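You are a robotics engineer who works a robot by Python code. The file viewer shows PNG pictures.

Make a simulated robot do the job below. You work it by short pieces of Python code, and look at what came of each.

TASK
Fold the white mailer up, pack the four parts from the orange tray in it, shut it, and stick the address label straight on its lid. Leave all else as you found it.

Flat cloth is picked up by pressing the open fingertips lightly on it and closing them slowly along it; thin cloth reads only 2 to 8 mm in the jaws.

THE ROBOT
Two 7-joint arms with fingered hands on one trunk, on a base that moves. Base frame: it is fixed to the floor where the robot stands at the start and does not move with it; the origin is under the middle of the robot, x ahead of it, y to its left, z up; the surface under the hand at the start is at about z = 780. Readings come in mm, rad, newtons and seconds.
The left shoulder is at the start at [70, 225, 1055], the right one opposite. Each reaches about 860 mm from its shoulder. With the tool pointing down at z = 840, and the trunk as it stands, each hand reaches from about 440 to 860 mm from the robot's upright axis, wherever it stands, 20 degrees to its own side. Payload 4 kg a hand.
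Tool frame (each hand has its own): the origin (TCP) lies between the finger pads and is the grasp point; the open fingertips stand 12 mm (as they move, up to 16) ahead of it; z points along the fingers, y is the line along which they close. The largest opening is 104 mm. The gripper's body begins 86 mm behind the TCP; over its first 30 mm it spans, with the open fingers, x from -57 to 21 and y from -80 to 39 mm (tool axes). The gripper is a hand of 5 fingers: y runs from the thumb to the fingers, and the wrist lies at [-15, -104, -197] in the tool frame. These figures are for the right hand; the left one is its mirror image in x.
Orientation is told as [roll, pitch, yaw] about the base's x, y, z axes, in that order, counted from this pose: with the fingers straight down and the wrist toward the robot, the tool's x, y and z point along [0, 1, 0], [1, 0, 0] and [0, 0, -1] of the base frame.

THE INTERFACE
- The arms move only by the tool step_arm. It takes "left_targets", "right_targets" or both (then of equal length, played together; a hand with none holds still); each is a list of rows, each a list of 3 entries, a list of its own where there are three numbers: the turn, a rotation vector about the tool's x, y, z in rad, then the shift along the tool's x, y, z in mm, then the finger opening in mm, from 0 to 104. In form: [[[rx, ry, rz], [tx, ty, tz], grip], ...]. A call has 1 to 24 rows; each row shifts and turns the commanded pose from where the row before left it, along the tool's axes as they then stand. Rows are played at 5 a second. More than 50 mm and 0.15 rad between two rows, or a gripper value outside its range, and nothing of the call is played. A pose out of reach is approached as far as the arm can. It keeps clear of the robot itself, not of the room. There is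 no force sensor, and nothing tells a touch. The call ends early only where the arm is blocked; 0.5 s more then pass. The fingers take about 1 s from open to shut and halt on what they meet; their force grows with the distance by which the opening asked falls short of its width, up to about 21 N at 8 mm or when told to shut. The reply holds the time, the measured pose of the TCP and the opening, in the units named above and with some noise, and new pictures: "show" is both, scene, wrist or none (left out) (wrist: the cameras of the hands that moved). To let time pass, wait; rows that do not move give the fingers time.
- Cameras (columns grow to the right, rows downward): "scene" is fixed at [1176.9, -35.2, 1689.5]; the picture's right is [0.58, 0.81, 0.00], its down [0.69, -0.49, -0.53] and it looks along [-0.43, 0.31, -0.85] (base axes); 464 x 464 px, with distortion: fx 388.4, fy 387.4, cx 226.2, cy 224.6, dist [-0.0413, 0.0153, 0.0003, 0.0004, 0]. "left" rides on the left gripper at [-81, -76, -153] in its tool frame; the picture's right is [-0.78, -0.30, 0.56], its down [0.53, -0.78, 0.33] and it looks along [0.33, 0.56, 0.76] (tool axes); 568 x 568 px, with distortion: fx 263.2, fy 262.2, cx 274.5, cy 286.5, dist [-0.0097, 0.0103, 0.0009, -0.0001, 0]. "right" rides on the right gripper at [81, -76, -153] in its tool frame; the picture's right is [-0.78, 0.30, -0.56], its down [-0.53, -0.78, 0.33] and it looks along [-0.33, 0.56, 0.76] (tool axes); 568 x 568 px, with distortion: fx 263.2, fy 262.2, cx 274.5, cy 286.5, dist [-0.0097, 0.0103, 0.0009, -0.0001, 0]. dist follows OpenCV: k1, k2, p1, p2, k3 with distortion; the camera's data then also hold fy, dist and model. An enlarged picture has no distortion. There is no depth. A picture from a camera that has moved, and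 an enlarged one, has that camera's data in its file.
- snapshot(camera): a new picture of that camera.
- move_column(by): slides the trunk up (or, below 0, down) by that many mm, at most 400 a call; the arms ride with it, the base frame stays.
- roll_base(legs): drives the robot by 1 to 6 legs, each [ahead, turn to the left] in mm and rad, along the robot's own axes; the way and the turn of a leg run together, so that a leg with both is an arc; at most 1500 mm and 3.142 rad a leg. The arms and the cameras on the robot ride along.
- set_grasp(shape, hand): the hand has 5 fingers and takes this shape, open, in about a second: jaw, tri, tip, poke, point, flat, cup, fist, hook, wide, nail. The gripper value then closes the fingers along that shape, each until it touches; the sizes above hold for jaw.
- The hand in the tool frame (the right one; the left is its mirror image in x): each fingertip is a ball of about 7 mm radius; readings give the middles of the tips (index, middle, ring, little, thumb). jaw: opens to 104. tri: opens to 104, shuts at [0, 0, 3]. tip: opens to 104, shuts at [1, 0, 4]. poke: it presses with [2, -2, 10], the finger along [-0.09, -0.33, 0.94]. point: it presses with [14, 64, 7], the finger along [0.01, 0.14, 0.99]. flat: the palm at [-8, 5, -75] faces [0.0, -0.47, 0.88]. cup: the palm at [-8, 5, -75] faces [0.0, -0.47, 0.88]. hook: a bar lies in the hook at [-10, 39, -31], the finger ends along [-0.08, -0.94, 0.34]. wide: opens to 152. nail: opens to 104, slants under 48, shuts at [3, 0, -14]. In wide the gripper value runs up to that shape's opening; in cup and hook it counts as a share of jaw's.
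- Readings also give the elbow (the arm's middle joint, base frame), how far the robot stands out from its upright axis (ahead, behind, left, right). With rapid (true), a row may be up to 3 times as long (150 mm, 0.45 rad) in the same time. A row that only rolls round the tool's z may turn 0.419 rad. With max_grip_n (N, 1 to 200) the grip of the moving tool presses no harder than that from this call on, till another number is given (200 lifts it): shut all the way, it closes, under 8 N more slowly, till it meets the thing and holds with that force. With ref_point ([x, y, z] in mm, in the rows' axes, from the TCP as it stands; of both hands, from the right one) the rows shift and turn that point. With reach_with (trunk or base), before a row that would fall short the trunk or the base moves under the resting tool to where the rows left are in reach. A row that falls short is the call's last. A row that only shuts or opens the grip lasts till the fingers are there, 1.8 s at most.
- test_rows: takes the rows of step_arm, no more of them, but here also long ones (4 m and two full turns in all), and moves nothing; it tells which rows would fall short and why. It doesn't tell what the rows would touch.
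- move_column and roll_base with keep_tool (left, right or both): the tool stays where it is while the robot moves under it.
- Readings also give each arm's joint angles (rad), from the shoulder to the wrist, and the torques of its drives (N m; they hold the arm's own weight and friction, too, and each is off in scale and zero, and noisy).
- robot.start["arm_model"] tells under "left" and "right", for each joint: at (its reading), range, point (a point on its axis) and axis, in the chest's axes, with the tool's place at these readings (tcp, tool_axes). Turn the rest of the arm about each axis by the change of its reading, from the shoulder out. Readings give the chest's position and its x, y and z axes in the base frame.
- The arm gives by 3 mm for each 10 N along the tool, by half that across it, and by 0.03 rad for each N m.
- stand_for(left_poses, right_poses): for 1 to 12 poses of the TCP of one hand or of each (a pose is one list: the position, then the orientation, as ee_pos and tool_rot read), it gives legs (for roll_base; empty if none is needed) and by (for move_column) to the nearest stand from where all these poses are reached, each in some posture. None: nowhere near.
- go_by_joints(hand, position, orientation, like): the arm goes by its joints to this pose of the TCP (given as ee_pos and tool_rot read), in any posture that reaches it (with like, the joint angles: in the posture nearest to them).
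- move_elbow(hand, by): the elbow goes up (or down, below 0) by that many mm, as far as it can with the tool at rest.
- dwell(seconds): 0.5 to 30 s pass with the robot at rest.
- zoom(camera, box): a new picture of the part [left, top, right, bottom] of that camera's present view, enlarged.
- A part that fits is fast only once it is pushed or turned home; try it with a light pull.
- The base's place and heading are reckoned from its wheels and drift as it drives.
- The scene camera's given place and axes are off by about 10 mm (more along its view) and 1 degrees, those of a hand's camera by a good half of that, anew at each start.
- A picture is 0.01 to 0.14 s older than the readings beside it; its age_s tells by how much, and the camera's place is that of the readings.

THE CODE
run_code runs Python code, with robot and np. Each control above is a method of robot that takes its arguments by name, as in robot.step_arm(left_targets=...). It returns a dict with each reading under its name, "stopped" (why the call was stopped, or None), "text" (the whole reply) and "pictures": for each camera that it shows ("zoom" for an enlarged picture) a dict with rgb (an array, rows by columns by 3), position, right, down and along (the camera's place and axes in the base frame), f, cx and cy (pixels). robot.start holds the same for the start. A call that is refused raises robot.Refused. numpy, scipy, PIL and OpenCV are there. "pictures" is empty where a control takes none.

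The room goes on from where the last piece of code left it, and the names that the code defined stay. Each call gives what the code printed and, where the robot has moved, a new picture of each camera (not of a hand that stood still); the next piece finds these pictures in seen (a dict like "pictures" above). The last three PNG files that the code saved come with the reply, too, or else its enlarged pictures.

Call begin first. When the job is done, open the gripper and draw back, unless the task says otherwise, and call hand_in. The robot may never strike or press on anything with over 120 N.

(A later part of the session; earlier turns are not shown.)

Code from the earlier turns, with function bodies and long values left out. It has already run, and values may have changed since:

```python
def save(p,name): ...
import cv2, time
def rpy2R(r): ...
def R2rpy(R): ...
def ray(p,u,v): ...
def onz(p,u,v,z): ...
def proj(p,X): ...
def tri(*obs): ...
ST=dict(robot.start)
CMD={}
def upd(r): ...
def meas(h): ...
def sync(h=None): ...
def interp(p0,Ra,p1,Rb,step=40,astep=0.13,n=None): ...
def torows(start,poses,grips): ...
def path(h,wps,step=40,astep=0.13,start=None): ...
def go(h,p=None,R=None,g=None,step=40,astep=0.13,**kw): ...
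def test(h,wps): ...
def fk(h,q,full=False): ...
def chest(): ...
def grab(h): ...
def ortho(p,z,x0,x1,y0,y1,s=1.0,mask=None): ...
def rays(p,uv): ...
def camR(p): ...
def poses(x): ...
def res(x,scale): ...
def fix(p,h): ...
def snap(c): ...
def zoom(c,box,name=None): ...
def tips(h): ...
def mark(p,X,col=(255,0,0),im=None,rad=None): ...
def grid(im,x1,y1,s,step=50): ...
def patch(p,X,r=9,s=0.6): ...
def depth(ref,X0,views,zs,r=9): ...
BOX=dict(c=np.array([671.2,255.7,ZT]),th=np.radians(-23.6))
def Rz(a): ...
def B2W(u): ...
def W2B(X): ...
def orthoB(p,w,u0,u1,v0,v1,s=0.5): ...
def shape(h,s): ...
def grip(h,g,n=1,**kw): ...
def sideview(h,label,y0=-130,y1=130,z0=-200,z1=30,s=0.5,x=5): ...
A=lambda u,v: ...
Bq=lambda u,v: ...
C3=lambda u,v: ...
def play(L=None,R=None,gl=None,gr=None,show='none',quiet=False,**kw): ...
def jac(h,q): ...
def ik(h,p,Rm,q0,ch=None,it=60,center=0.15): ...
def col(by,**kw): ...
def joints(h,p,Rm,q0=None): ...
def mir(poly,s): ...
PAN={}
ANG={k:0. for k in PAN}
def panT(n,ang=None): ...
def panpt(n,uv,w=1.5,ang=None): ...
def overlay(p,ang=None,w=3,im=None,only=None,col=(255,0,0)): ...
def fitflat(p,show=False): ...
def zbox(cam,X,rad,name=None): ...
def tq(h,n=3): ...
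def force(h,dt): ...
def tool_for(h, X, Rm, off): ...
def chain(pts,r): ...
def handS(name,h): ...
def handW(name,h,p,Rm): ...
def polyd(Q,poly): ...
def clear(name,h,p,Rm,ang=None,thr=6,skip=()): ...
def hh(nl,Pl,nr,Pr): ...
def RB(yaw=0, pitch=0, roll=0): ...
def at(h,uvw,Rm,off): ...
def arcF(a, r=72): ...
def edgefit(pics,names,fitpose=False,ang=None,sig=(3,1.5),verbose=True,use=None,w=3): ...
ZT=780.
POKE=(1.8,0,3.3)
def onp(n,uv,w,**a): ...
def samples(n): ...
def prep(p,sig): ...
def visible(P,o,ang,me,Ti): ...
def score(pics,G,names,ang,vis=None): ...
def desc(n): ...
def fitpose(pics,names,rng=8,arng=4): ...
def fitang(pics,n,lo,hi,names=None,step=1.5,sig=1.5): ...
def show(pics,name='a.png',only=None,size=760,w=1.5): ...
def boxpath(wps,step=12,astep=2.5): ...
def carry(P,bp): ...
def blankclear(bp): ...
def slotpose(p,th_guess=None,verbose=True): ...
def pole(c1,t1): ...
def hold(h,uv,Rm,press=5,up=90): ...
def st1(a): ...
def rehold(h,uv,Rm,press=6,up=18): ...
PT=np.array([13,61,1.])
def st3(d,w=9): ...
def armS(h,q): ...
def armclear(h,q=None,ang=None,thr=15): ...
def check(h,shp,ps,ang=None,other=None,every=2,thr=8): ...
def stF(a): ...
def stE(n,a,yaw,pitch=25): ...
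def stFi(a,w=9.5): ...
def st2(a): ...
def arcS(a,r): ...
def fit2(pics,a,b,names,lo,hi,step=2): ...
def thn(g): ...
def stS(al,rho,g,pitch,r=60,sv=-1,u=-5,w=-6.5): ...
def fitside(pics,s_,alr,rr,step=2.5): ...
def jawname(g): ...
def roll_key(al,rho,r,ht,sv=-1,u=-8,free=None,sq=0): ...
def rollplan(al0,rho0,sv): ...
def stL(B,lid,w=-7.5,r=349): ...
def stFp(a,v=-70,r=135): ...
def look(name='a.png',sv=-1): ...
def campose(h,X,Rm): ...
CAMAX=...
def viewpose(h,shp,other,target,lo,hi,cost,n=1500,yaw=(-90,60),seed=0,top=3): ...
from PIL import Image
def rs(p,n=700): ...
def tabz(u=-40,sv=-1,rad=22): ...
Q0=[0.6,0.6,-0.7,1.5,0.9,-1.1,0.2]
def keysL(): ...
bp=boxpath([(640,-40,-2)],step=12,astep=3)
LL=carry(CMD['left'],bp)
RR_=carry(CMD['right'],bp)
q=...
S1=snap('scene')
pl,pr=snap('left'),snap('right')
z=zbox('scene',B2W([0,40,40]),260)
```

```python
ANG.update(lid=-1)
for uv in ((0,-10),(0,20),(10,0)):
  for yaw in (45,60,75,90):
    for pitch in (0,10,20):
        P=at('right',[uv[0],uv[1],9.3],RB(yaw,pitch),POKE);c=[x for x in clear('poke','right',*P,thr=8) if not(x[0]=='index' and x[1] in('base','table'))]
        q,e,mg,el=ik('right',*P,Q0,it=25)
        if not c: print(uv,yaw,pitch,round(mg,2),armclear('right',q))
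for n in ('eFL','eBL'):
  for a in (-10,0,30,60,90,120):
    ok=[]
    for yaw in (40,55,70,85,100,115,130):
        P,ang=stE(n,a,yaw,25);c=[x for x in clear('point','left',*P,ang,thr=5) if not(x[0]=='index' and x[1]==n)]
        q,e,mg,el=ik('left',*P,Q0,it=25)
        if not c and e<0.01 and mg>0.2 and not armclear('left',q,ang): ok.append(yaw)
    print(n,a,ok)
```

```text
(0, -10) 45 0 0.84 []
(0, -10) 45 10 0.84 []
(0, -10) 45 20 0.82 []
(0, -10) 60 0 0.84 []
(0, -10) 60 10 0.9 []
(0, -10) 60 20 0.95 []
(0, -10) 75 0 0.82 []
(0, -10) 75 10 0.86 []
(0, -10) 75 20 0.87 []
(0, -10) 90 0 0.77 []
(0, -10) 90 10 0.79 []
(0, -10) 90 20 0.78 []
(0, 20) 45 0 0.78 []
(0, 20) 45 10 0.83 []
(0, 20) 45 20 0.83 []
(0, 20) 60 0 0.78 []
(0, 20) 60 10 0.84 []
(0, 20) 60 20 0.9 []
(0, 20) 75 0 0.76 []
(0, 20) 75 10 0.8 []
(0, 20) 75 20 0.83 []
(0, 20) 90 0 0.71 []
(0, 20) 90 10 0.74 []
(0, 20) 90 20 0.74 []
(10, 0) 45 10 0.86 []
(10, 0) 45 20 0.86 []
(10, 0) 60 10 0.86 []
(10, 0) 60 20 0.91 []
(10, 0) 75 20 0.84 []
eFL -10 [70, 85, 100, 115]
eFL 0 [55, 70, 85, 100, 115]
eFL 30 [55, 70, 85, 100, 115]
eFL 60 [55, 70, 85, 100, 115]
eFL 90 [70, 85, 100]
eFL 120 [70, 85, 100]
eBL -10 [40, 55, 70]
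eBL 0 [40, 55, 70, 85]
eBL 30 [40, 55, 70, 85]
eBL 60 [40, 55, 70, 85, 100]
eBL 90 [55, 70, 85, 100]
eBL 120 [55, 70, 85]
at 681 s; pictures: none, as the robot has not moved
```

```python
PE,_=stE('eFL',-12,80,25)
shape('right','poke')
go('left',CMD['left'][0]+[0,0,30],quiet=True)
pl=path('left',[(PE[0]+[0,0,130],PE[1])]);check('left','jaw104',pl,other='poke');play(L=pl)
shape('left','point')
go('right',[500,-270,960],quiet=True)
joints('right',[500,-240,960],RB(45,10),Q0)
RH=RB(70,10);P=at('right',[0,-5,9.3],RH,POKE)
pr=path('right',[(P[0]+[0,0,110],RH)]);check('right','poke',pr,other='point')
hold('right',(0,-5),RH,press=6,up=110)
```

```text
checked 11 q end [ 0.6  1.2 -1.   1.9  2.3 -0.8 -1.3]
left pos [540.  192.8 914.9] err [-0.4  0.5 -0.1] aerr 0.004 grip 49.2 q [ 0.6  1.2 -0.9  1.9  2.2 -0.8 -1.3]
ik [ 0.1  1.5 -0.3  2.3  1.4 -0.6 -0. ] e 0.000 mg 0.17 [ 190.5 -555.2 1192.1]
right [ 499.4 -239.7  959.8] [ 1.5  1.6 -1.8  2.4  1.4 -0.6 -0. ] [192.1, -553.2, 1192.4]
checked 7 q end [ 1.3  0.7 -1.6  1.7  1.7 -0.6 -0.4]
right pos [640.1 -35.6 792.5] err [-1.   1.4  6. ] aerr 0.004 grip 0.0 q [ 1.2  0.6 -1.7  1.5  1.7 -0.5 -0.7]
at 696 s; pictures: scene, right, left
```

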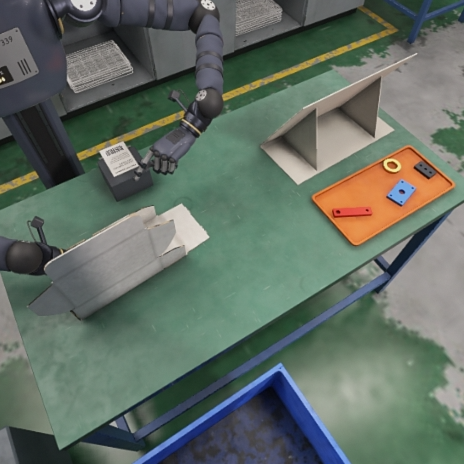

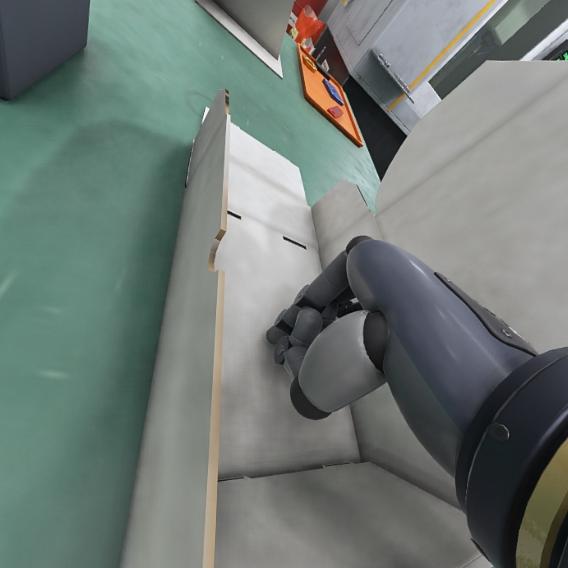

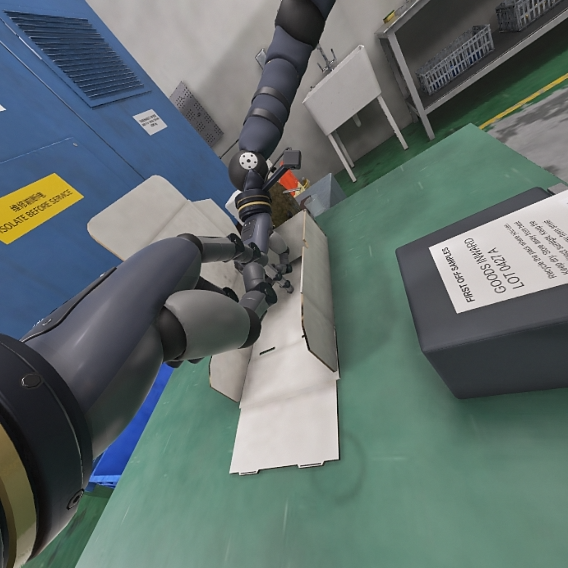

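```python
KS=[stE('eFL',a,80,25) for a in np.arange(-12,122.1,6)]
check('left','point',[k[0] for k in KS],[k[1] for k in KS],other='poke',every=3,thr=4)
print(clear('point','left',*KS[0][0],thr=25))
go('left',*KS[0][0],step=25)
play(L=[k[0] for k in KS[1:]])
play(L=[KS[-1][0]]*2+[stE('eFL',a,80,25)[0] for a in np.arange(118,70,-4)])
ANG['eFL']=85
pr=snap('right');pl=snap('left');fitang([pr,pl],'eFL',60,110)
show([pr,pl])
```

```text
0 [540.4 192.3 785. ] [('index', 'eFL', -2)]
  3 [557.8 196.3 784.7] [('index', 'eFL', 0)]
  6 [575.6 194.7 784.3] [('index', 'eFL', 0)]
  9 [592.  187.7 784.1] [('index', 'eFL', -1)]
  12 [605.4 175.9 783.8] [('index', 'eFL', -2)]
  15 [614.6 160.6 783.7] [('index', 'eFL', -2)]
  18 [618.6 143.2 783.6] [('index', 'eFL', -2)]
  21 [617.  125.4 783.7] [('index', 'eFL', -2)]
  22 [615.2 119.7 783.7] [('index', 'eFL', -2)]
checked 23 q end [ 0.5  0.7 -0.8  1.4  1.9 -0.9 -1.4]
[('index', 'eFL', 12), ('middle', 'eFL', 15)]
left pos [539.7 192.9 785.2] err [-0.7  0.6  0.2] aerr 0.005 grip 0.2 q [ 0.4  1.  -0.9  1.6  2.2 -0.8 -1.6]
left pos [616.6 120.  785.4] err [1.4 0.3 1.7] aerr 0.006 grip 0.2 q [ 0.6  0.7 -1.   1.4  2.1 -0.8 -1.4]
left pos [612.7 163.3 785.1] err [-0.3 -0.9  1.4] aerr 0.006 grip 96.3 q [ 0.6  0.8 -1.   1.4  2.1 -0.9 -1.5]
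eFL 84 (score 32, next 25 at 96)
at 707 s; pictures: scene, left, a.png
```

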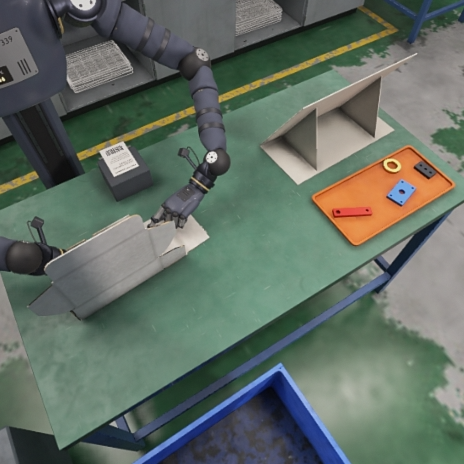

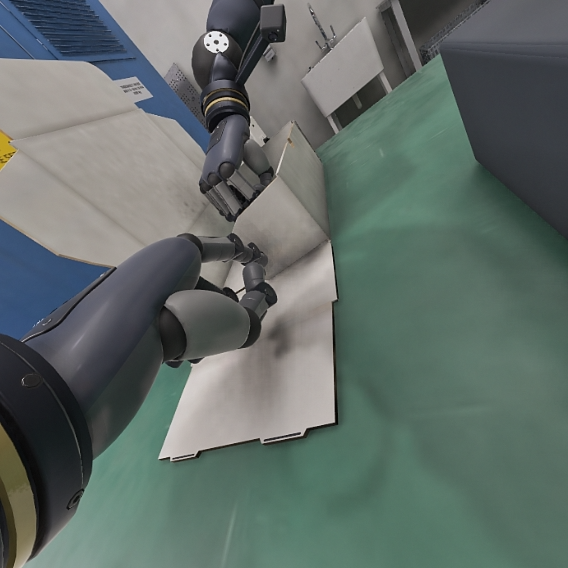

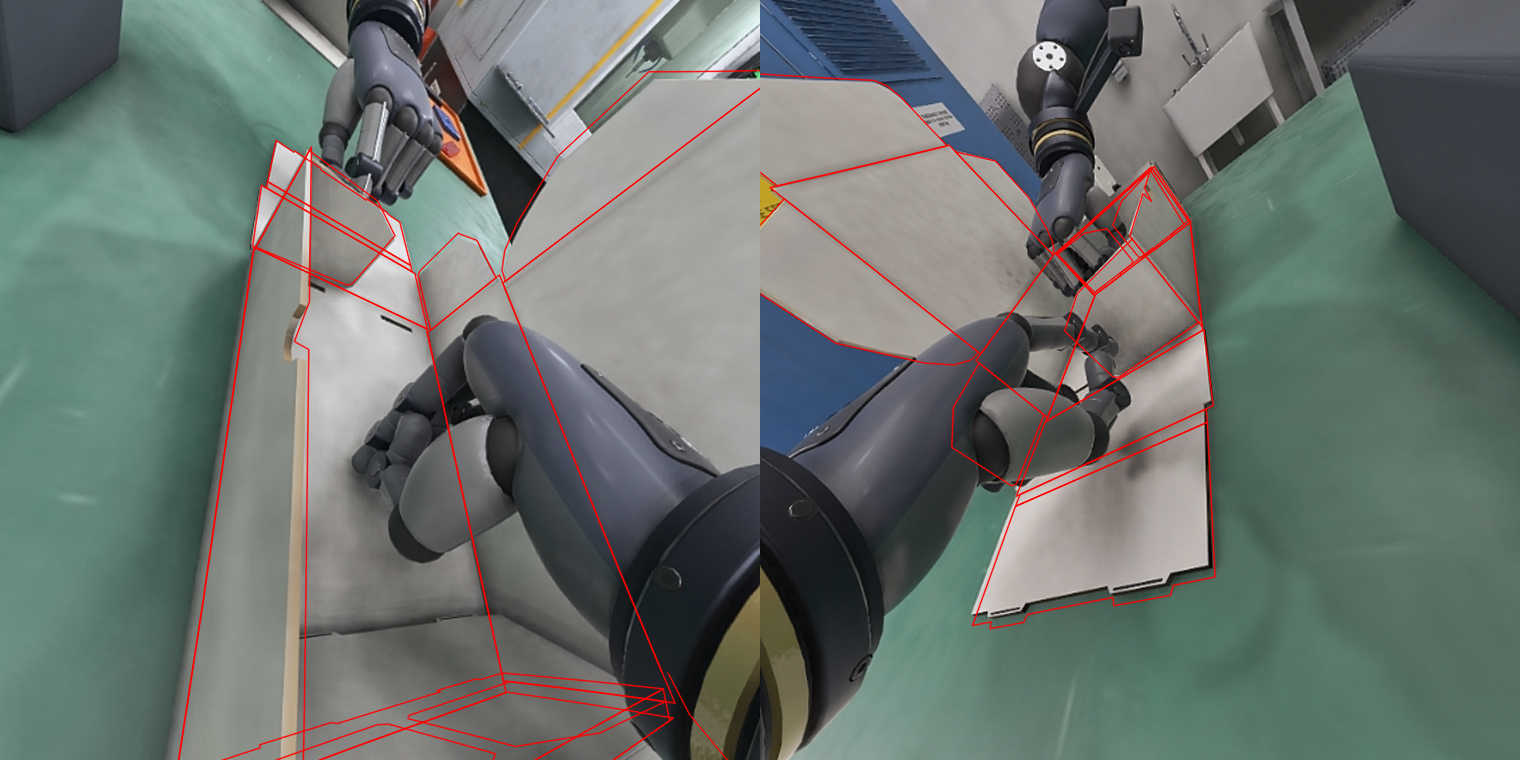

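```python
a=zbox('right',B2W([-30,-108,3]),35);b=zbox('right',B2W([35,-108,3]),35)
def gam(p,n=700,g=0.8): return (255*(cv2.resize(p['rgb'],(n,n),interpolation=cv2.INTER_CUBIC)/255.)**g).astype(np.uint8)
Image.fromarray(np.hstack([gam(a),gam(b)])).save('a.png')
k=568/760
for uv in ((315,635),(440,619),(498,615)): print(W2B(onz(pr,np.array([uv])*k,ZT+3)))
print(panpt('iR',[(0,-200),(0,-268),(0,-272)]),panpt('oR',[(0,-120),(0,-190)]))
```

```text
Traceback (most recent call last):
  File "code131", line 5, in <module>
    for uv in ((315,635),(440,619),(498,615)): print(W2B(onz(pr,np.array([uv])*k,ZT+3)))
                                                         ~~~^^^^^^^^^^^^^^^^^^^^^^^^^^
TypeError: onz() missing 1 required positional argument: 'z'
at 707 s; pictures: a.png
```

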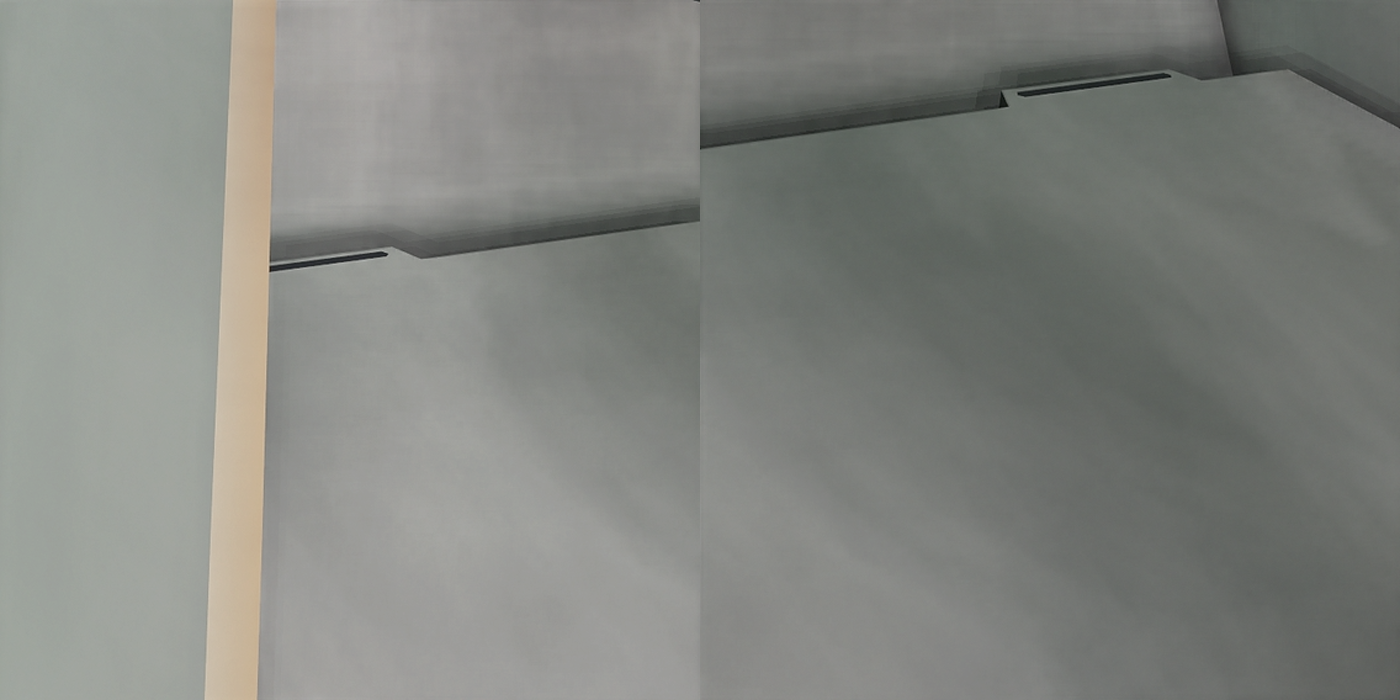

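```python
KS=[stE('eBL',a,60 if a<50 else 60+(a-50)*0.2,25) for a in np.arange(-12,124.1,6)]
P1=at('left',[10,205,30],RB(-70,25),PT);P2=at('left',[85,205,30],RB(-58,25),PT)
pre=path('left',[P1,P2,KS[0][0]],step=20)
check('left','point',pre,other='poke',every=1,thr=6)
check('left','point',[k[0] for k in KS],[k[1] for k in KS],other='poke',every=4,thr=4)
```

```text
8 [704.5 212.8 784.9] [('index', 'eBL', 3)]
  9 [711.3 195.3 784.6] [('index', 'eBL', 2), ('thumb', 'eBL', 3)]
checked 10 q end [ 0.6  0.6 -0.7  1.2  1.9 -0.8 -1.3]
  0 [711.3 195.3 784.6] [('index', 'eBL', -9)]
  4 [687.7 197.9 784.6] [('index', 'eBL', -4)]
  8 [665.1 190.7 784.6] [('index', 'eBL', -1)]
  12 [649.3 175.5 784.6] [('index', 'eBL', -2)]
  16 [644.2 155.  784.6] [('index', 'eBL', -2)]
  20 [648.8 132.1 784.6] [('index', 'eBL', -2)]
  22 [654.9 121.  784.6] [('index', 'eBL', -2), ('thumb', 'eFL', 3)]
checked 23 q end [ 0.6  0.6 -0.8  1.3  1.9 -0.8 -1.3]
at 707 s; pictures: none, as the robot has not moved
```

```python
KS=[stE('eBL',a,60 if a<50 else 60+(a-50)*0.2,25) for a in np.arange(-20,124.1,6)]
P2=at('left',[100,208,30],RB(-58,25),PT)
play(L=path('left',[P1,P2,KS[0][0]],step=20),quiet=True)
play(L=[k[0] for k in KS[1:]])
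play(L=[KS[-1][0]]*2+[stE('eBL',a,60+(a-50)*0.2,25)[0] for a in np.arange(120,66,-4)])
ANG['eBL']=85
pr=snap('right');pl=snap('left');fitang([pr,pl],'eBL',60,110)
show([pr,pl],only=['base','eBL','eFL','oL','iL'])
```

```text
left pos [656.4 116.4 785.1] err [-1.  -1.   0.5] aerr 0.005 grip 0.0 q [ 0.7  0.7 -1.   1.3  2.1 -0.8 -1.4]
left pos [645.2 168.4 785.5] err [-1.4 -0.8  0.9] aerr 0.006 grip 0.0 q [ 0.6  0.8 -1.   1.5  2.1 -0.6 -1.3]
eBL 87 (score 31, next 17 at 64)
at 718 s; pictures: scene, left, a.png
```

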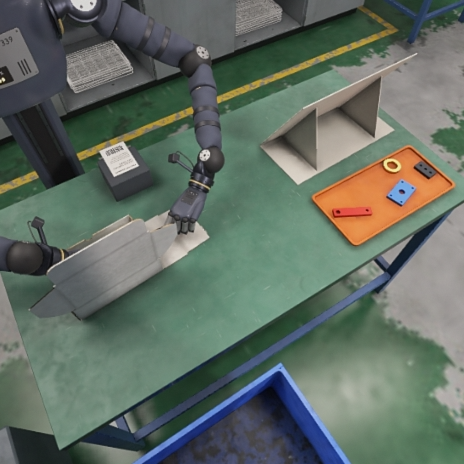

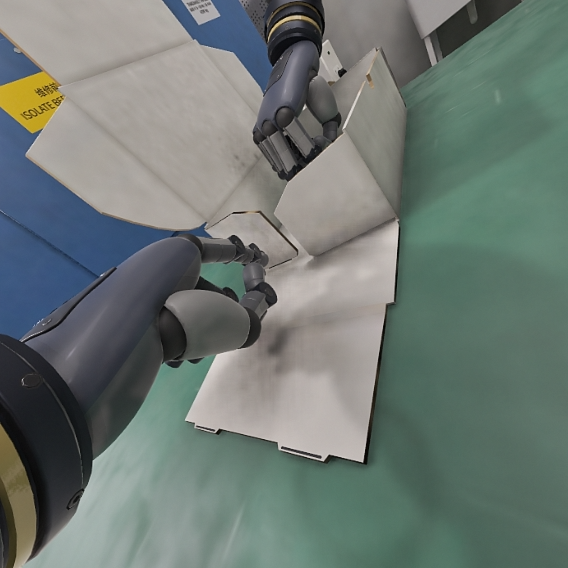

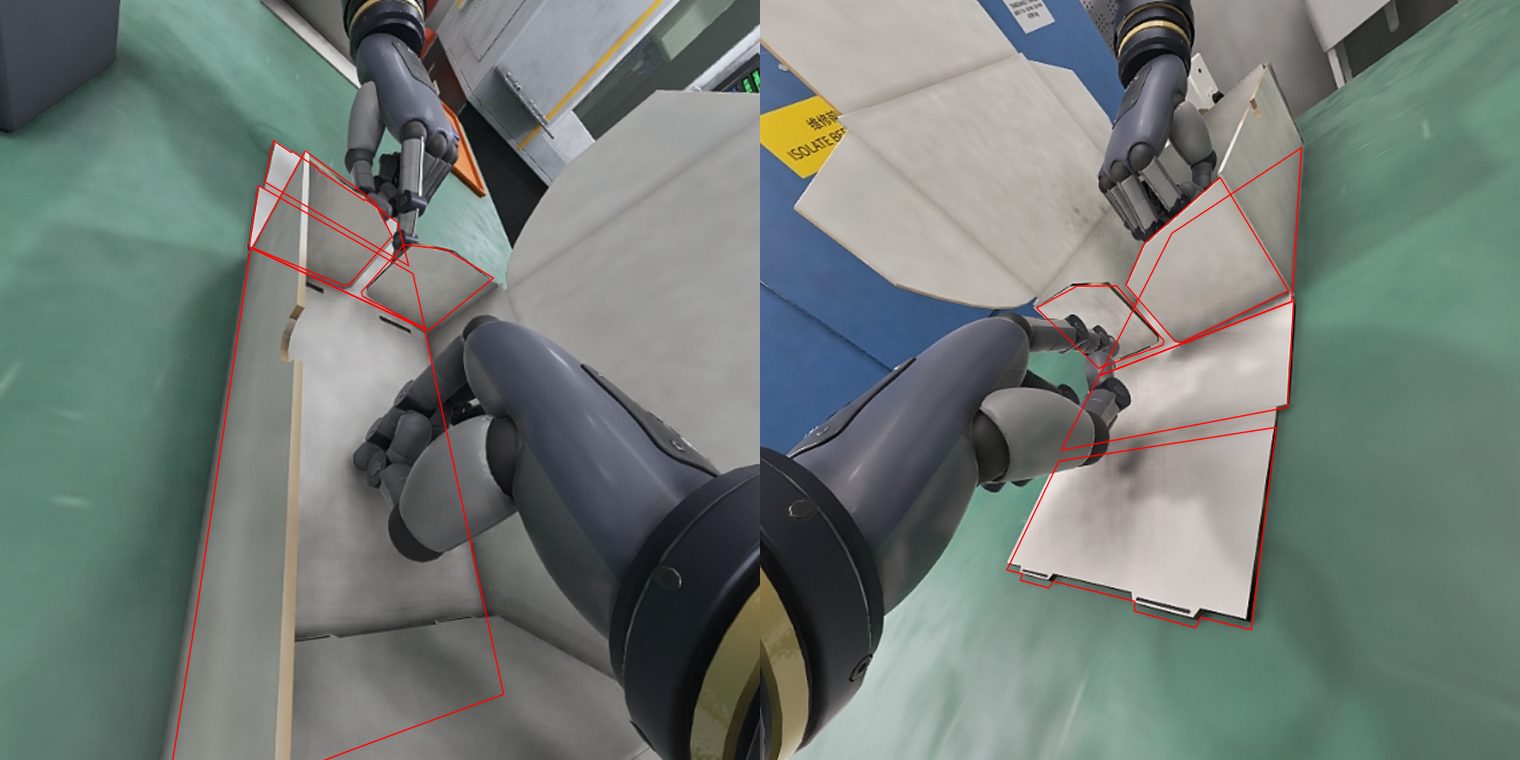

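```python
z=zbox('scene',B2W([0,0,100]),260)
fitang([z,pr,pl],'B',80,95,names=['B','lid','tuck','dL','dR'],step=0.5)
fitang([z,pr,pl],'F',84,95,names=['F'],step=0.5)
go('left',*at('left',[10,215,40],RB(-70,25),PT),quiet=True)
go('left',CMD['left'][0]+[-20,0,120],quiet=True)
go('right',CMD['right'][0]+[0,0,25],step=12,quiet=True);go('right',CMD['right'][0]+[-10,0,100],quiet=True)
for yaw,pitch,cb in ((0,40,(-215,-116,100)),(10,35,(-215,-116,105)),(20,35,(-200,-116,105)),(30,35,(-190,-116,100)),(40,35,(-180,-116,100)),(50,35,(-170,-116,100))):
    P=campose('right',B2W(cb),RB(yaw,pitch));q,e,mg,el=ik('right',*P,ST['right_joint angles'],it=30)
    c=CAMAX['right']@(P[1].T@(B2W([-75,-116,70])-B2W(cb)))
    print(yaw,P[0],clear('poke','right',*P,thr=12),round(e,3),round(mg,2),armclear('right',q),(263*c[0]/c[2]+274.5).round(),(262*c[1]/c[2]+286.5).round())
```

```text
B 87 (score 132, next 0 at 0)
F 90 (score 62, next 0 at 0)
0 [ 587.2 -229.7  811.6] [] 0.0 0.49 [] 203.0 226.0
10 [ 591.6 -202.2  803.3] [] 0.0 0.51 [] 249.0 242.0
20 [ 612.6 -172.6  803.3] [('index', 'oR', 9), ('index', 'sR', 9), ('thumb', 'eFR', 12), ('thumb', 'oR', 7)] 0.0 0.59 [] 279.0 276.0
30 [ 623.4 -142.6  798.3] [('index', 'table', 11), ('index', 'base', 8), ('index', 'eFR', -6), ('index', 'oR', -1), ('index', 'sR', -8), ('index', 'iR', -10), ('middle', 'eFR', -7), ('middle', 'eBR', 4), ('middle', 'oR', -8), ('middle', 'sR', -10), ('middle', 'iR', -6), ('ring', 'eFR', 9), ('ring', 'eBR', 11), ('ring', 'oR', 4), ('ring', 'sR', 6), ('thumb', 'F', 2), ('thumb', 'eFR', -8), ('thumb', 'oR', -9), ('thumb', 'sR', 9), ('thumb', 'iR', -8)] 0.0 0.68 [] 316.0 303.0
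40 [ 629.  -112.9  798.3] [('index', 'table', 11), ('index', 'base', 8), ('middle', 'eFR', 0), ('middle', 'oR', 5), ('middle', 'sR', 11), ('middle', 'iR', -4), ('ring', 'eFR', -9), ('ring', 'eBR', 3), ('ring', 'oR', -8), ('ring', 'sR', -4), ('ring', 'iR', -8), ('little', 'eFR', 1), ('little', 'eBR', 0), ('little', 'oR', -9), ('little', 'sR', -5), ('little', 'iR', 0), ('thumb', 'F', -9), ('thumb', 'eFR', -13), ('thumb', 'oR', -15), ('thumb', 'sR', -11), ('thumb', 'iR', -12), ('palm', 'F', 6), ('palm', 'eFR', 8), ('palm', 'oR', 6), ('palm', 'sR', 6), ('palm', 'iR', 6)] 0.0 0.77 [] 345.0 340.0
50 [629.6 -84.4 798.3] [('index', 'table', 11), ('index', 'base', 8), ('ring', 'eFR', 10), ('ring', 'iR', 6), ('little', 'eFR', 0), ('little', 'eBR', 8), ('little', 'oR', 3), ('little', 'sR', 3), ('little', 'iR', -5), ('thumb', 'F', -6), ('thumb', 'eFR', -6), ('thumb', 'oR', -2), ('thumb', 'sR', -11), ('thumb', 'iR', -11), ('palm', 'F', 0), ('palm', 'eFR', 2), ('palm', 'oR', 0), ('palm', 'sR', 0), ('palm', 'iR', 0)] 0.0 0.86 [] 374.0 384.0
at 723 s; pictures: scene, right, left, 998_zoom.png
```

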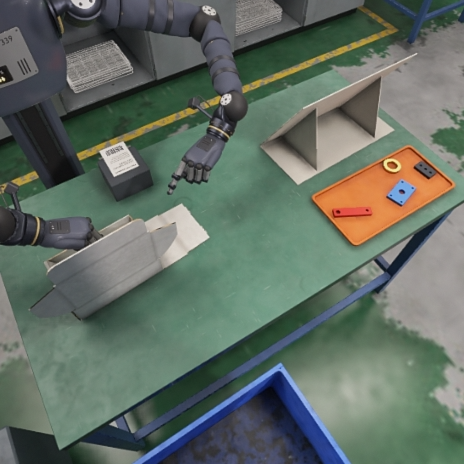

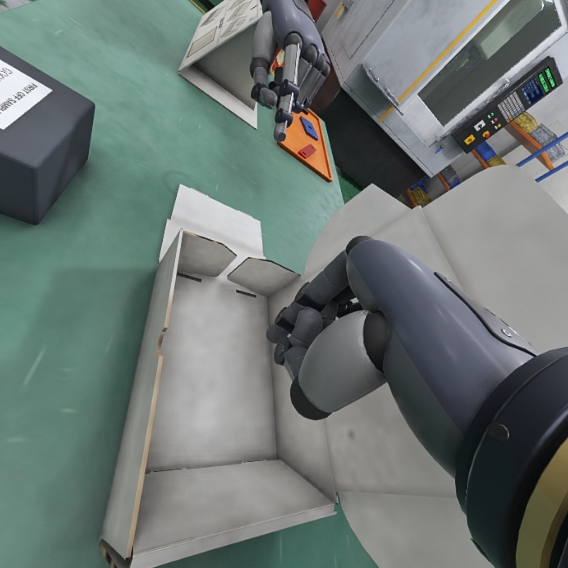

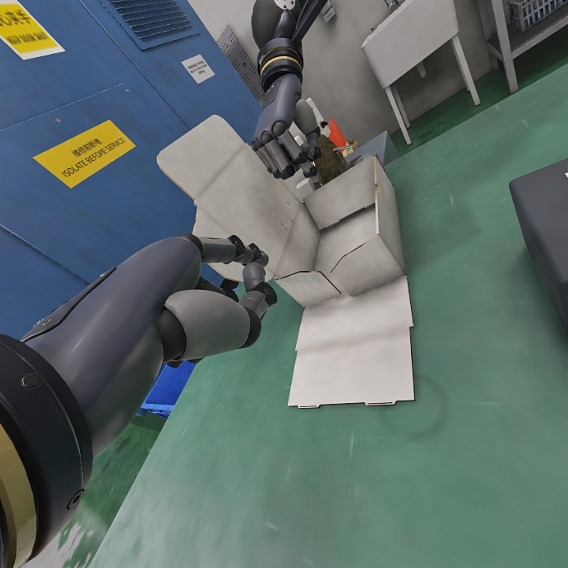

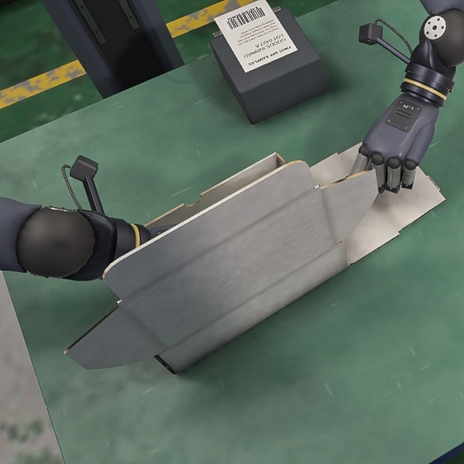

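```python
P=campose('right',B2W((-205,-116,98)),RB(0,40))
pr_=path('right',[([580,-200,930],RB(35,25)),(P[0]+[0,0,70],P[1]),P],step=35)
check('right','poke',pr_,other='point')
play(R=pr_)
a=zbox('right',B2W([-74,-114,68]),16);b=zbox('right',B2W([-74,-114,38]),48)
Image.fromarray(np.hstack([gam(a,760),gam(b,760)])).save('a.png');ZA=a
```

```text
checked 14 q end [ 0.2  1.  -1.   2.  -0.9 -0.9  1.8]
right pos [ 597.4 -227.4  811.4] err [0.2 1.9 1.8] aerr 0.006 grip 0.0 q [ 0.3  1.  -1.1  2.  -0.9 -1.   1.8]
at 726 s; pictures: scene, right, a.png
```

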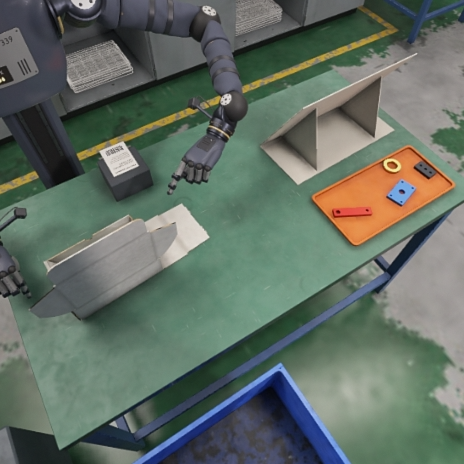

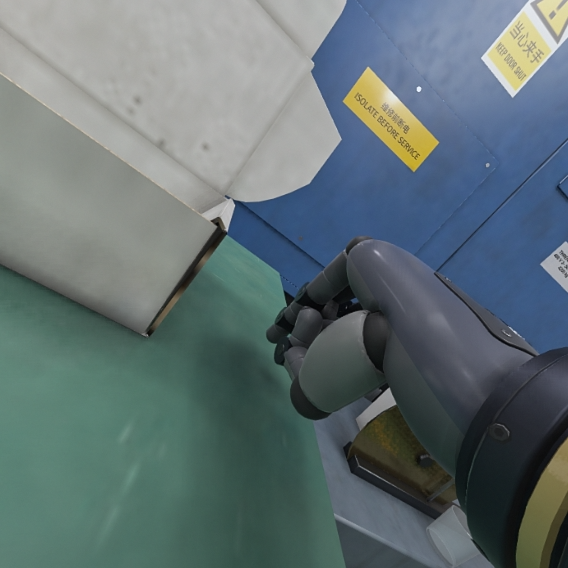

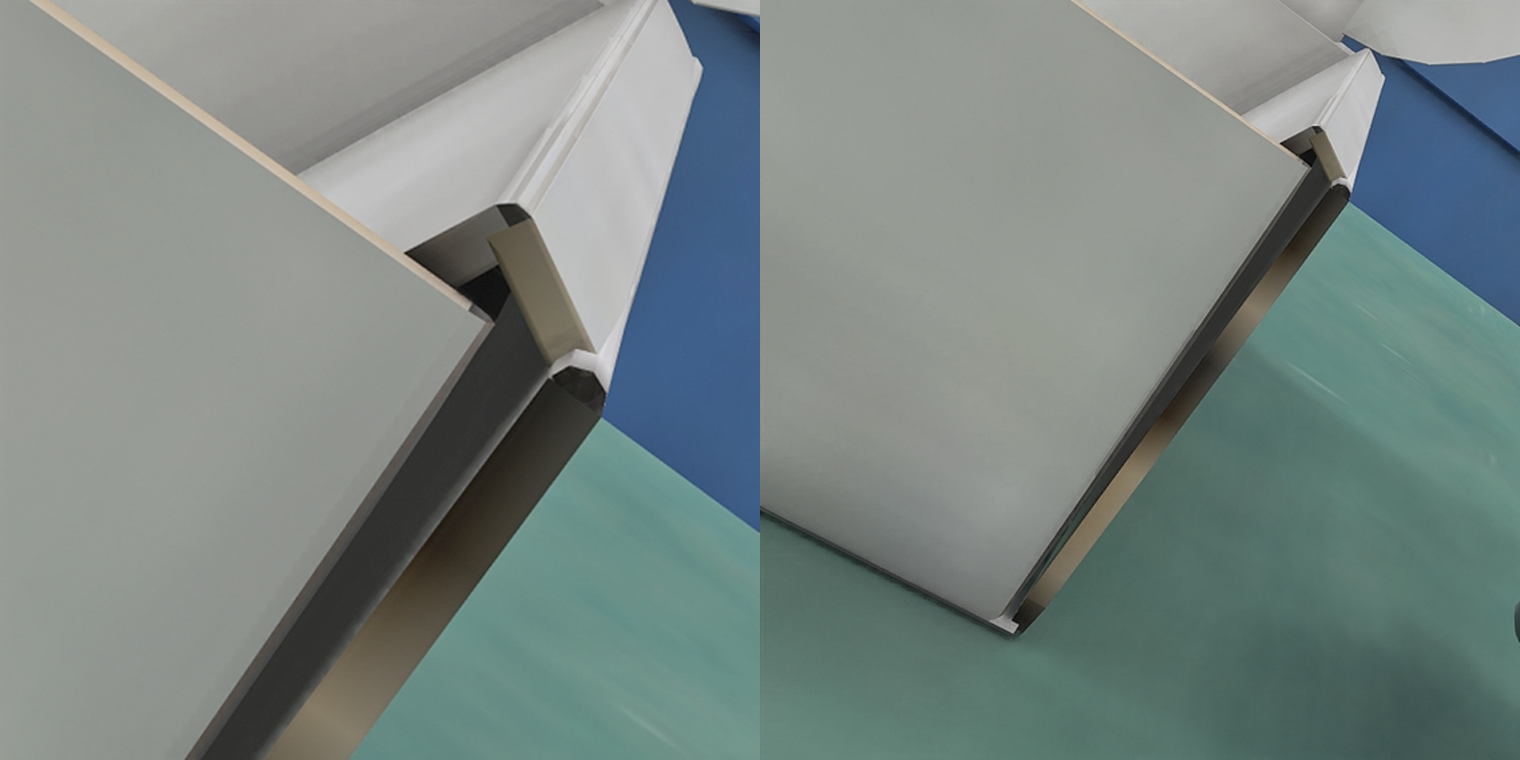

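```python
def rectu(p,u,v0,v1,w0,w1,k=20,grid=5):
    vs=np.arange(v1,v0,-1/k);ws=np.arange(w1,w0,-1/k);V,W_=np.meshgrid(vs,ws)
    X=np.c_[np.full(V.size,u),V.ravel(),W_.ravel()]@Rz(BOX['th']).T+BOX['c']
    uv=proj(p,X).astype(np.float32);im=cv2.remap(p['rgb'],uv[:,0].reshape(V.shape),uv[:,1].reshape(V.shape),cv2.INTER_CUBIC)
    im=(255*(im/255.)**0.7).astype(np.uint8)
    for v in np.arange(np.ceil(v0/grid)*grid,v1,grid):
        x=int((v1-v)*k);cv2.line(im,(x,0),(x,12),(255,0,0),1);cv2.putText(im,'%d'%v,(x+2,24),0,0.4,(255,0,0),1)
        for w in np.arange(np.ceil(w0/grid)*grid,w1,grid): cv2.circle(im,(x,int((w1-w)*k)),1,(255,0,0),-1)
    for w in np.arange(np.ceil(w0/grid)*grid,w1,grid):
        y=int((w1-w)*k);cv2.line(im,(0,y),(12,y),(255,0,0),1);cv2.putText(im,'%d'%w,(14,y+4),0,0.4,(255,0,0),1)
    return im
c=zbox('right',B2W([-74,-114,6]),16)
Image.fromarray(np.hstack([rectu(a,-74,-128,-98,55,85,24),rectu(c,-75,-128,-98,-8,22,24)])).save('a.png')
```

```text
at 726 s; pictures: a.png
```

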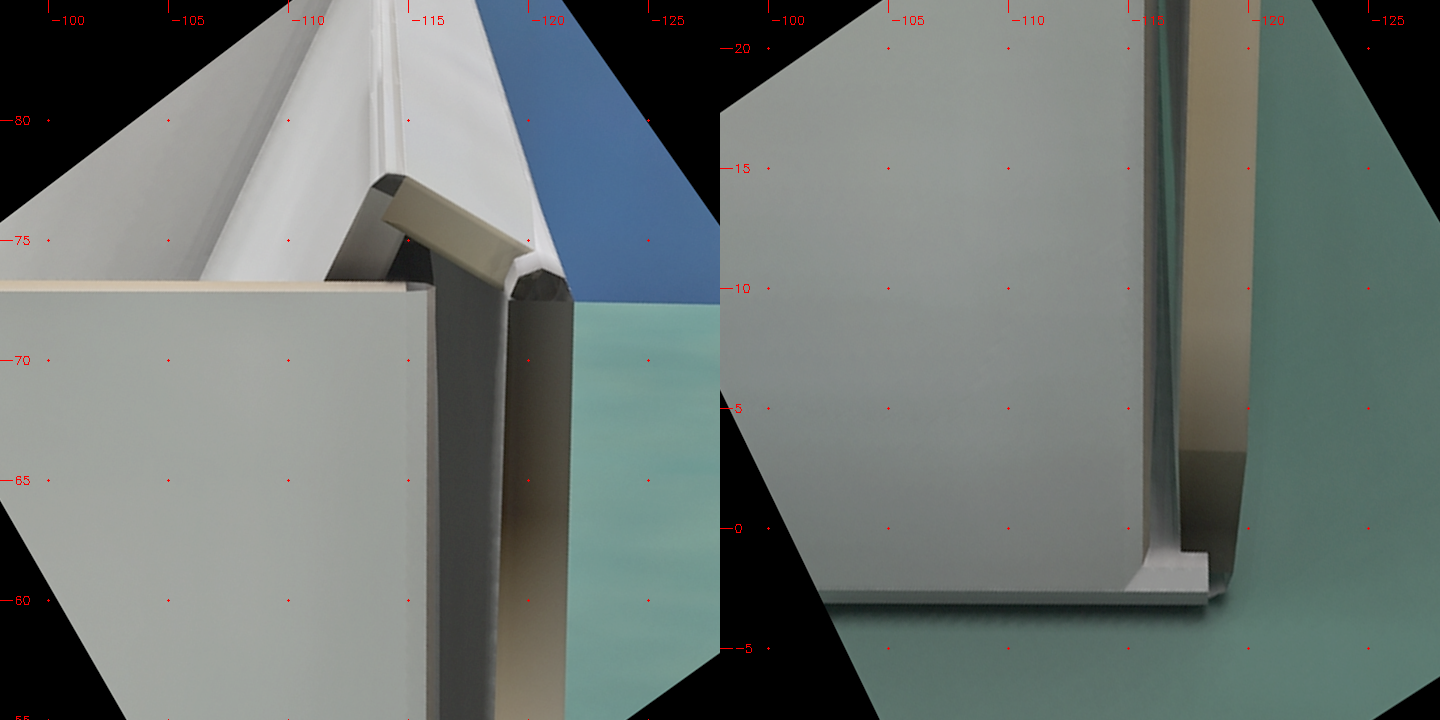

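```python
ANG.update(oR=88.5,sR=59.5,iR=96,B=87)
shape('left','poke')
for yaw in (-30,-45,-60,-75):
    RLm=RB(yaw,15);P=at('left',[-15,-114.5,85],RLm,POKE)
    q,e,mg,el=ik('left',*P,ST['left_joint angles'],it=30)
    print(yaw,clear('poke','left',*P,thr=15),hh('poke',P,'poke',CMD['right']),round(e,3),round(mg,2),armclear('left',q))
```

```text
-30 [('index', 'eFR', 15), ('index', 'oR', 6), ('index', 'sR', 1), ('index', 'iR', 1)] (67, 'thumb', 'palm') 0.0 0.45 []
-45 [('index', 'eFR', 15), ('index', 'oR', 6), ('index', 'sR', 1), ('index', 'iR', 1)] (71, 'thumb', 'palm') 0.0 0.55 []
-60 [('index', 'eFR', 14), ('index', 'oR', 5), ('index', 'sR', 2), ('index', 'iR', 2)] (73, 'index', 'index') 0.0 0.62 []
-75 [('index', 'eFR', 14), ('index', 'oR', 5), ('index', 'sR', 2), ('index', 'iR', 2)] (72, 'index', 'index') 0.0 0.63 []
at 728 s; pictures: scene
```

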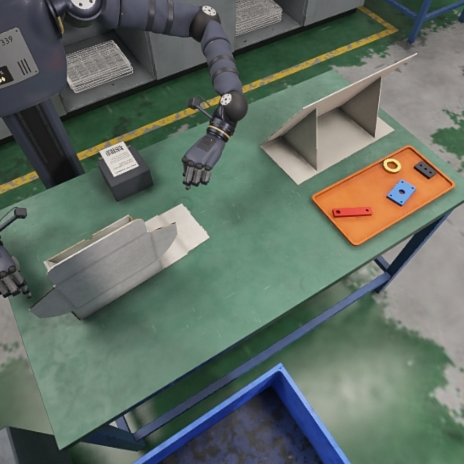

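```python
RLm=RB(-15,15);P=at('left',[-25,-114.5,90],RLm,POKE)
pl_=path('left',[(P[0]+[0,0,50],RLm)]);check('left','poke',pl_,other='poke')
play(L=pl_,quiet=True);go('left',*P,step=15)
t0=tq('left',3)
def endv(cam='right',sv=-1,u=-74):
    a=zbox(cam,B2W([u,114*sv,72]),20)
    return rectu(a,u,*((-126,-102) if sv<0 else (102,126)),64,88,20)
ims=[endv()]
for w in (82,76,70,65,60):
    go('left',*at('left',[-25,-114.5,w],RLm,POKE),step=2,quiet=True)
    T=W2B(np.array(tips('left'))[0]);print(w,T,force('left',tq('left',2)-t0).round(1));ims.append(endv())
    if abs(T[1]+114)>3.5: break
while len(ims)<6: ims.append(ims[0]*0)
Image.fromarray(np.vstack([np.hstack(ims[:3]),np.hstack(ims[3:])])).save('a.png')
```

```text
checked 10 q end [ 0.8 -0.  -1.2  1.7 -0.  -1.5  1. ]
left pos [ 614.7 -146.1  873.1] err [-2.9 -1.9 -0.1] aerr 0.007 grip 0.0 q [ 0.8 -0.  -1.3  1.6 -0.  -1.4  1.2]
82 [ -26.3 -116.3   84.6] [ 0.4 -0.7 -3.7]
76 [ -28.5 -118.6   85. ] [  1.   -1.1 -12.5]
at 738 s; pictures: scene, left, a.png
```

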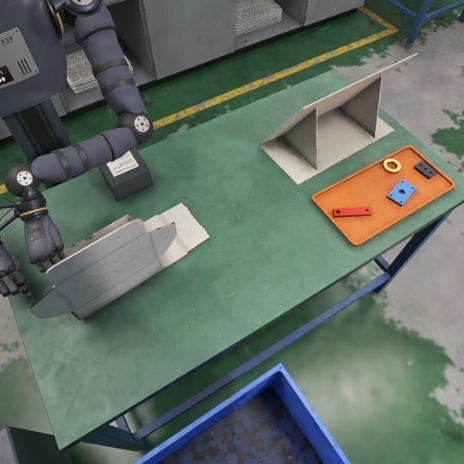

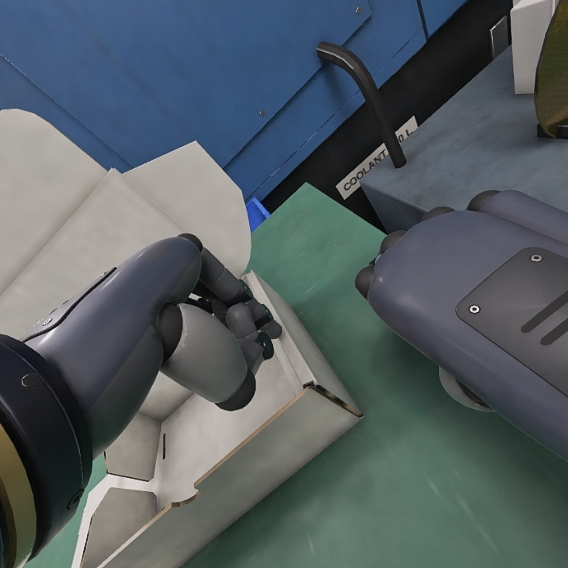

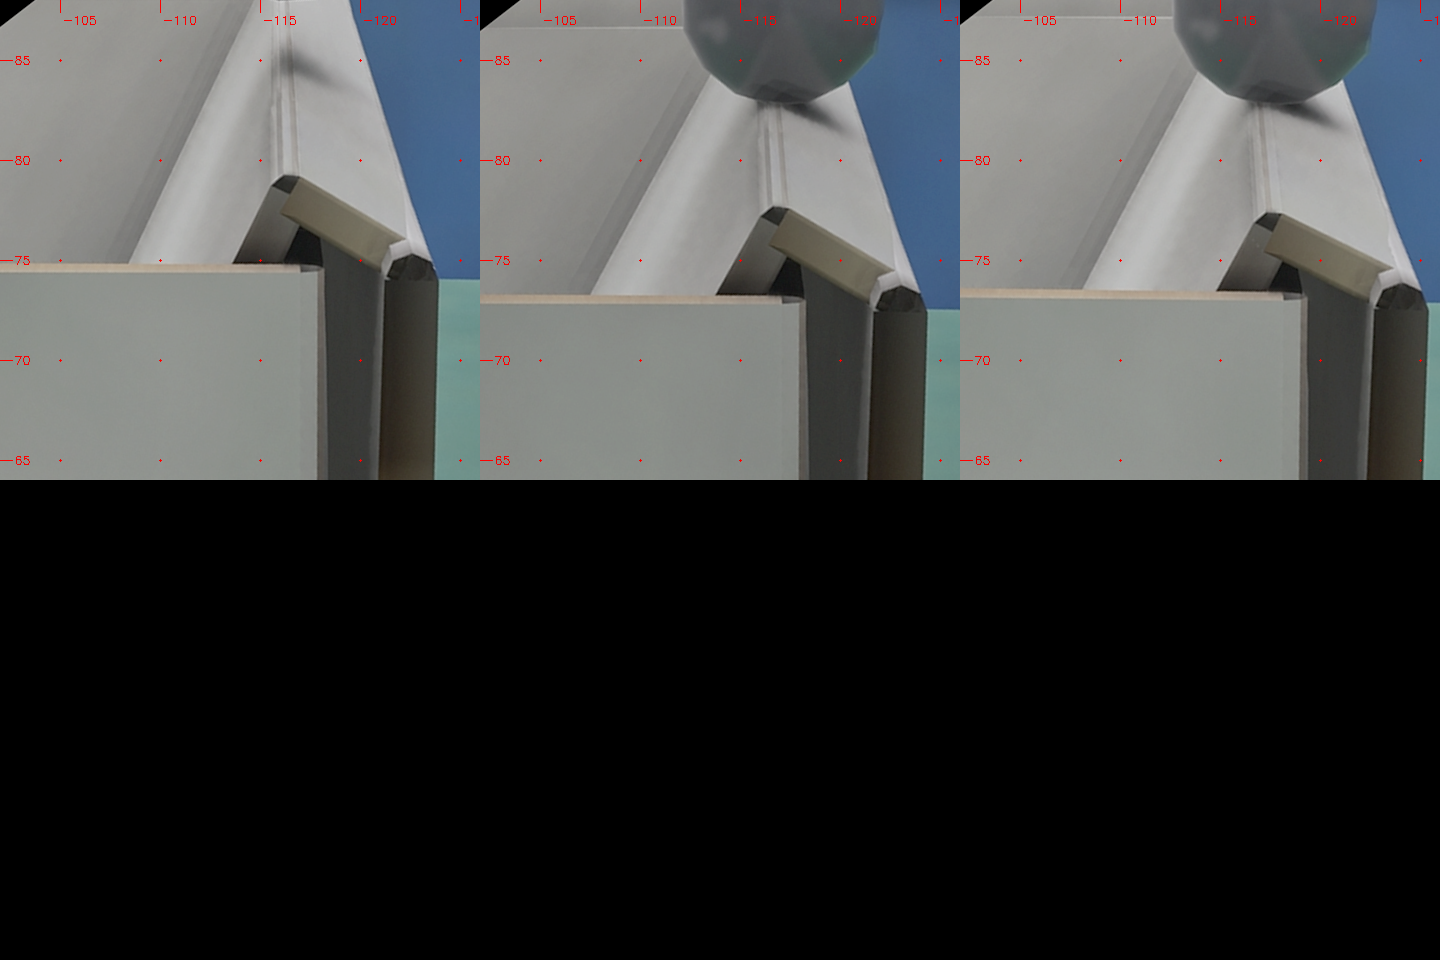

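```python
go('left',*at('left',[-25,-114.5,92],RLm,POKE),step=4,quiet=True)
im0=endv()
for n in ('eFL','eBL','F','B','oL','sL','iL'): print(n,PAN[n][1:3],np.round(np.array(PAN[n][3]),1).tolist())
# look at left ears from outside with the left camera
for yaw,pitch,cb in ((-70,35,(-20,290,110)),(-60,30,(-10,270,120))):
    P=campose('left',B2W(cb),RB(yaw,pitch));q,e,mg,el=ik('left',*P,Q0,it=30)
    print(yaw,P[0],clear('poke','left',*P,thr=12),round(e,3),round(mg,2),armclear('left',q))
Image.fromarray(im0).save('a.png')
```

```text
eFL ((0, 115.5), (1, 0, 0)) [[-80.0, 115.5], [-80.0, 184.0], [-83.0, 187.0], [-131.0, 187.0], [-144.0, 162.0], [-147.0, 115.5]]
eBL ((0, 115.5), (1, 0, 0)) [[80.0, 115.5], [80.0, 184.0], [83.0, 187.0], [131.0, 187.0], [144.0, 162.0], [147.0, 115.5]]
F ((-76, 0), (0, 1, 0)) [[-76.0, -115.5], [-149.0, -115.5], [-149.0, -10.0], [-139.0, 0.0], [-149.0, 10.0], [-149.0, 115.5], [-76.0, 115.5]]
B ((76, 0), (0, -1, 0)) [[76.0, -115.5], [150.0, -115.5], [150.0, 115.5], [76.0, 115.5]]
oL ((0, 120), (1, 0, 0)) [[-77, 120], [-77, 191], [77, 191], [77, 120]]
sL ((0, 191), (1, 0, 0)) [[-73, 191], [-73, 200], [73, 200], [73, 191]]
iL ((0, 200), (1, 0, 0)) [[-73.0, 200.0], [-70.5, 268.5], [-54.0, 268.5], [-53.0, 271.5], [-27.0, 271.5], [-26.0, 268.5], [26.0, 268.5], [27.0, 271.5], [53.0, 271.5], [54.0, 268.5], [70.5, 268.5], [73.0, 200.0]]
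-70 [741.2 149.1 808.3] [] 0.0 0.78 []
-60 [764.8 160.4 805.5] [] 0.0 0.82 []
at 739 s; pictures: scene, left, a.png
```

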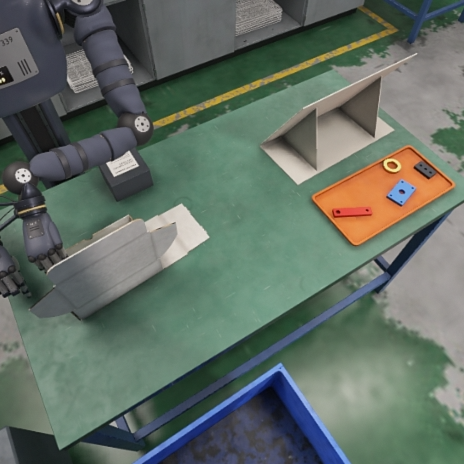

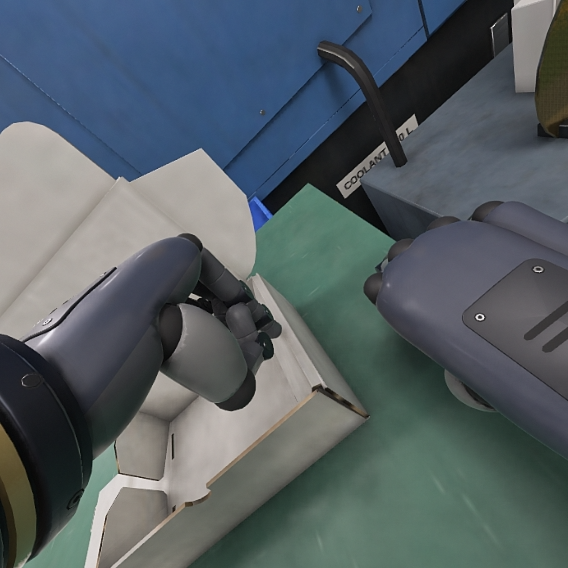

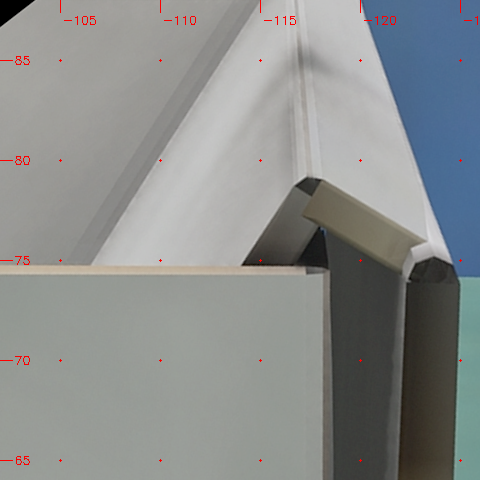

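```python
ims=[endv()]
for k in range(2):
    upd(robot.dwell(seconds=15));ims.append(endv())
Image.fromarray(np.hstack(ims)).save('a.png')
```

```text
at 769 s; pictures: scene, a.png
```

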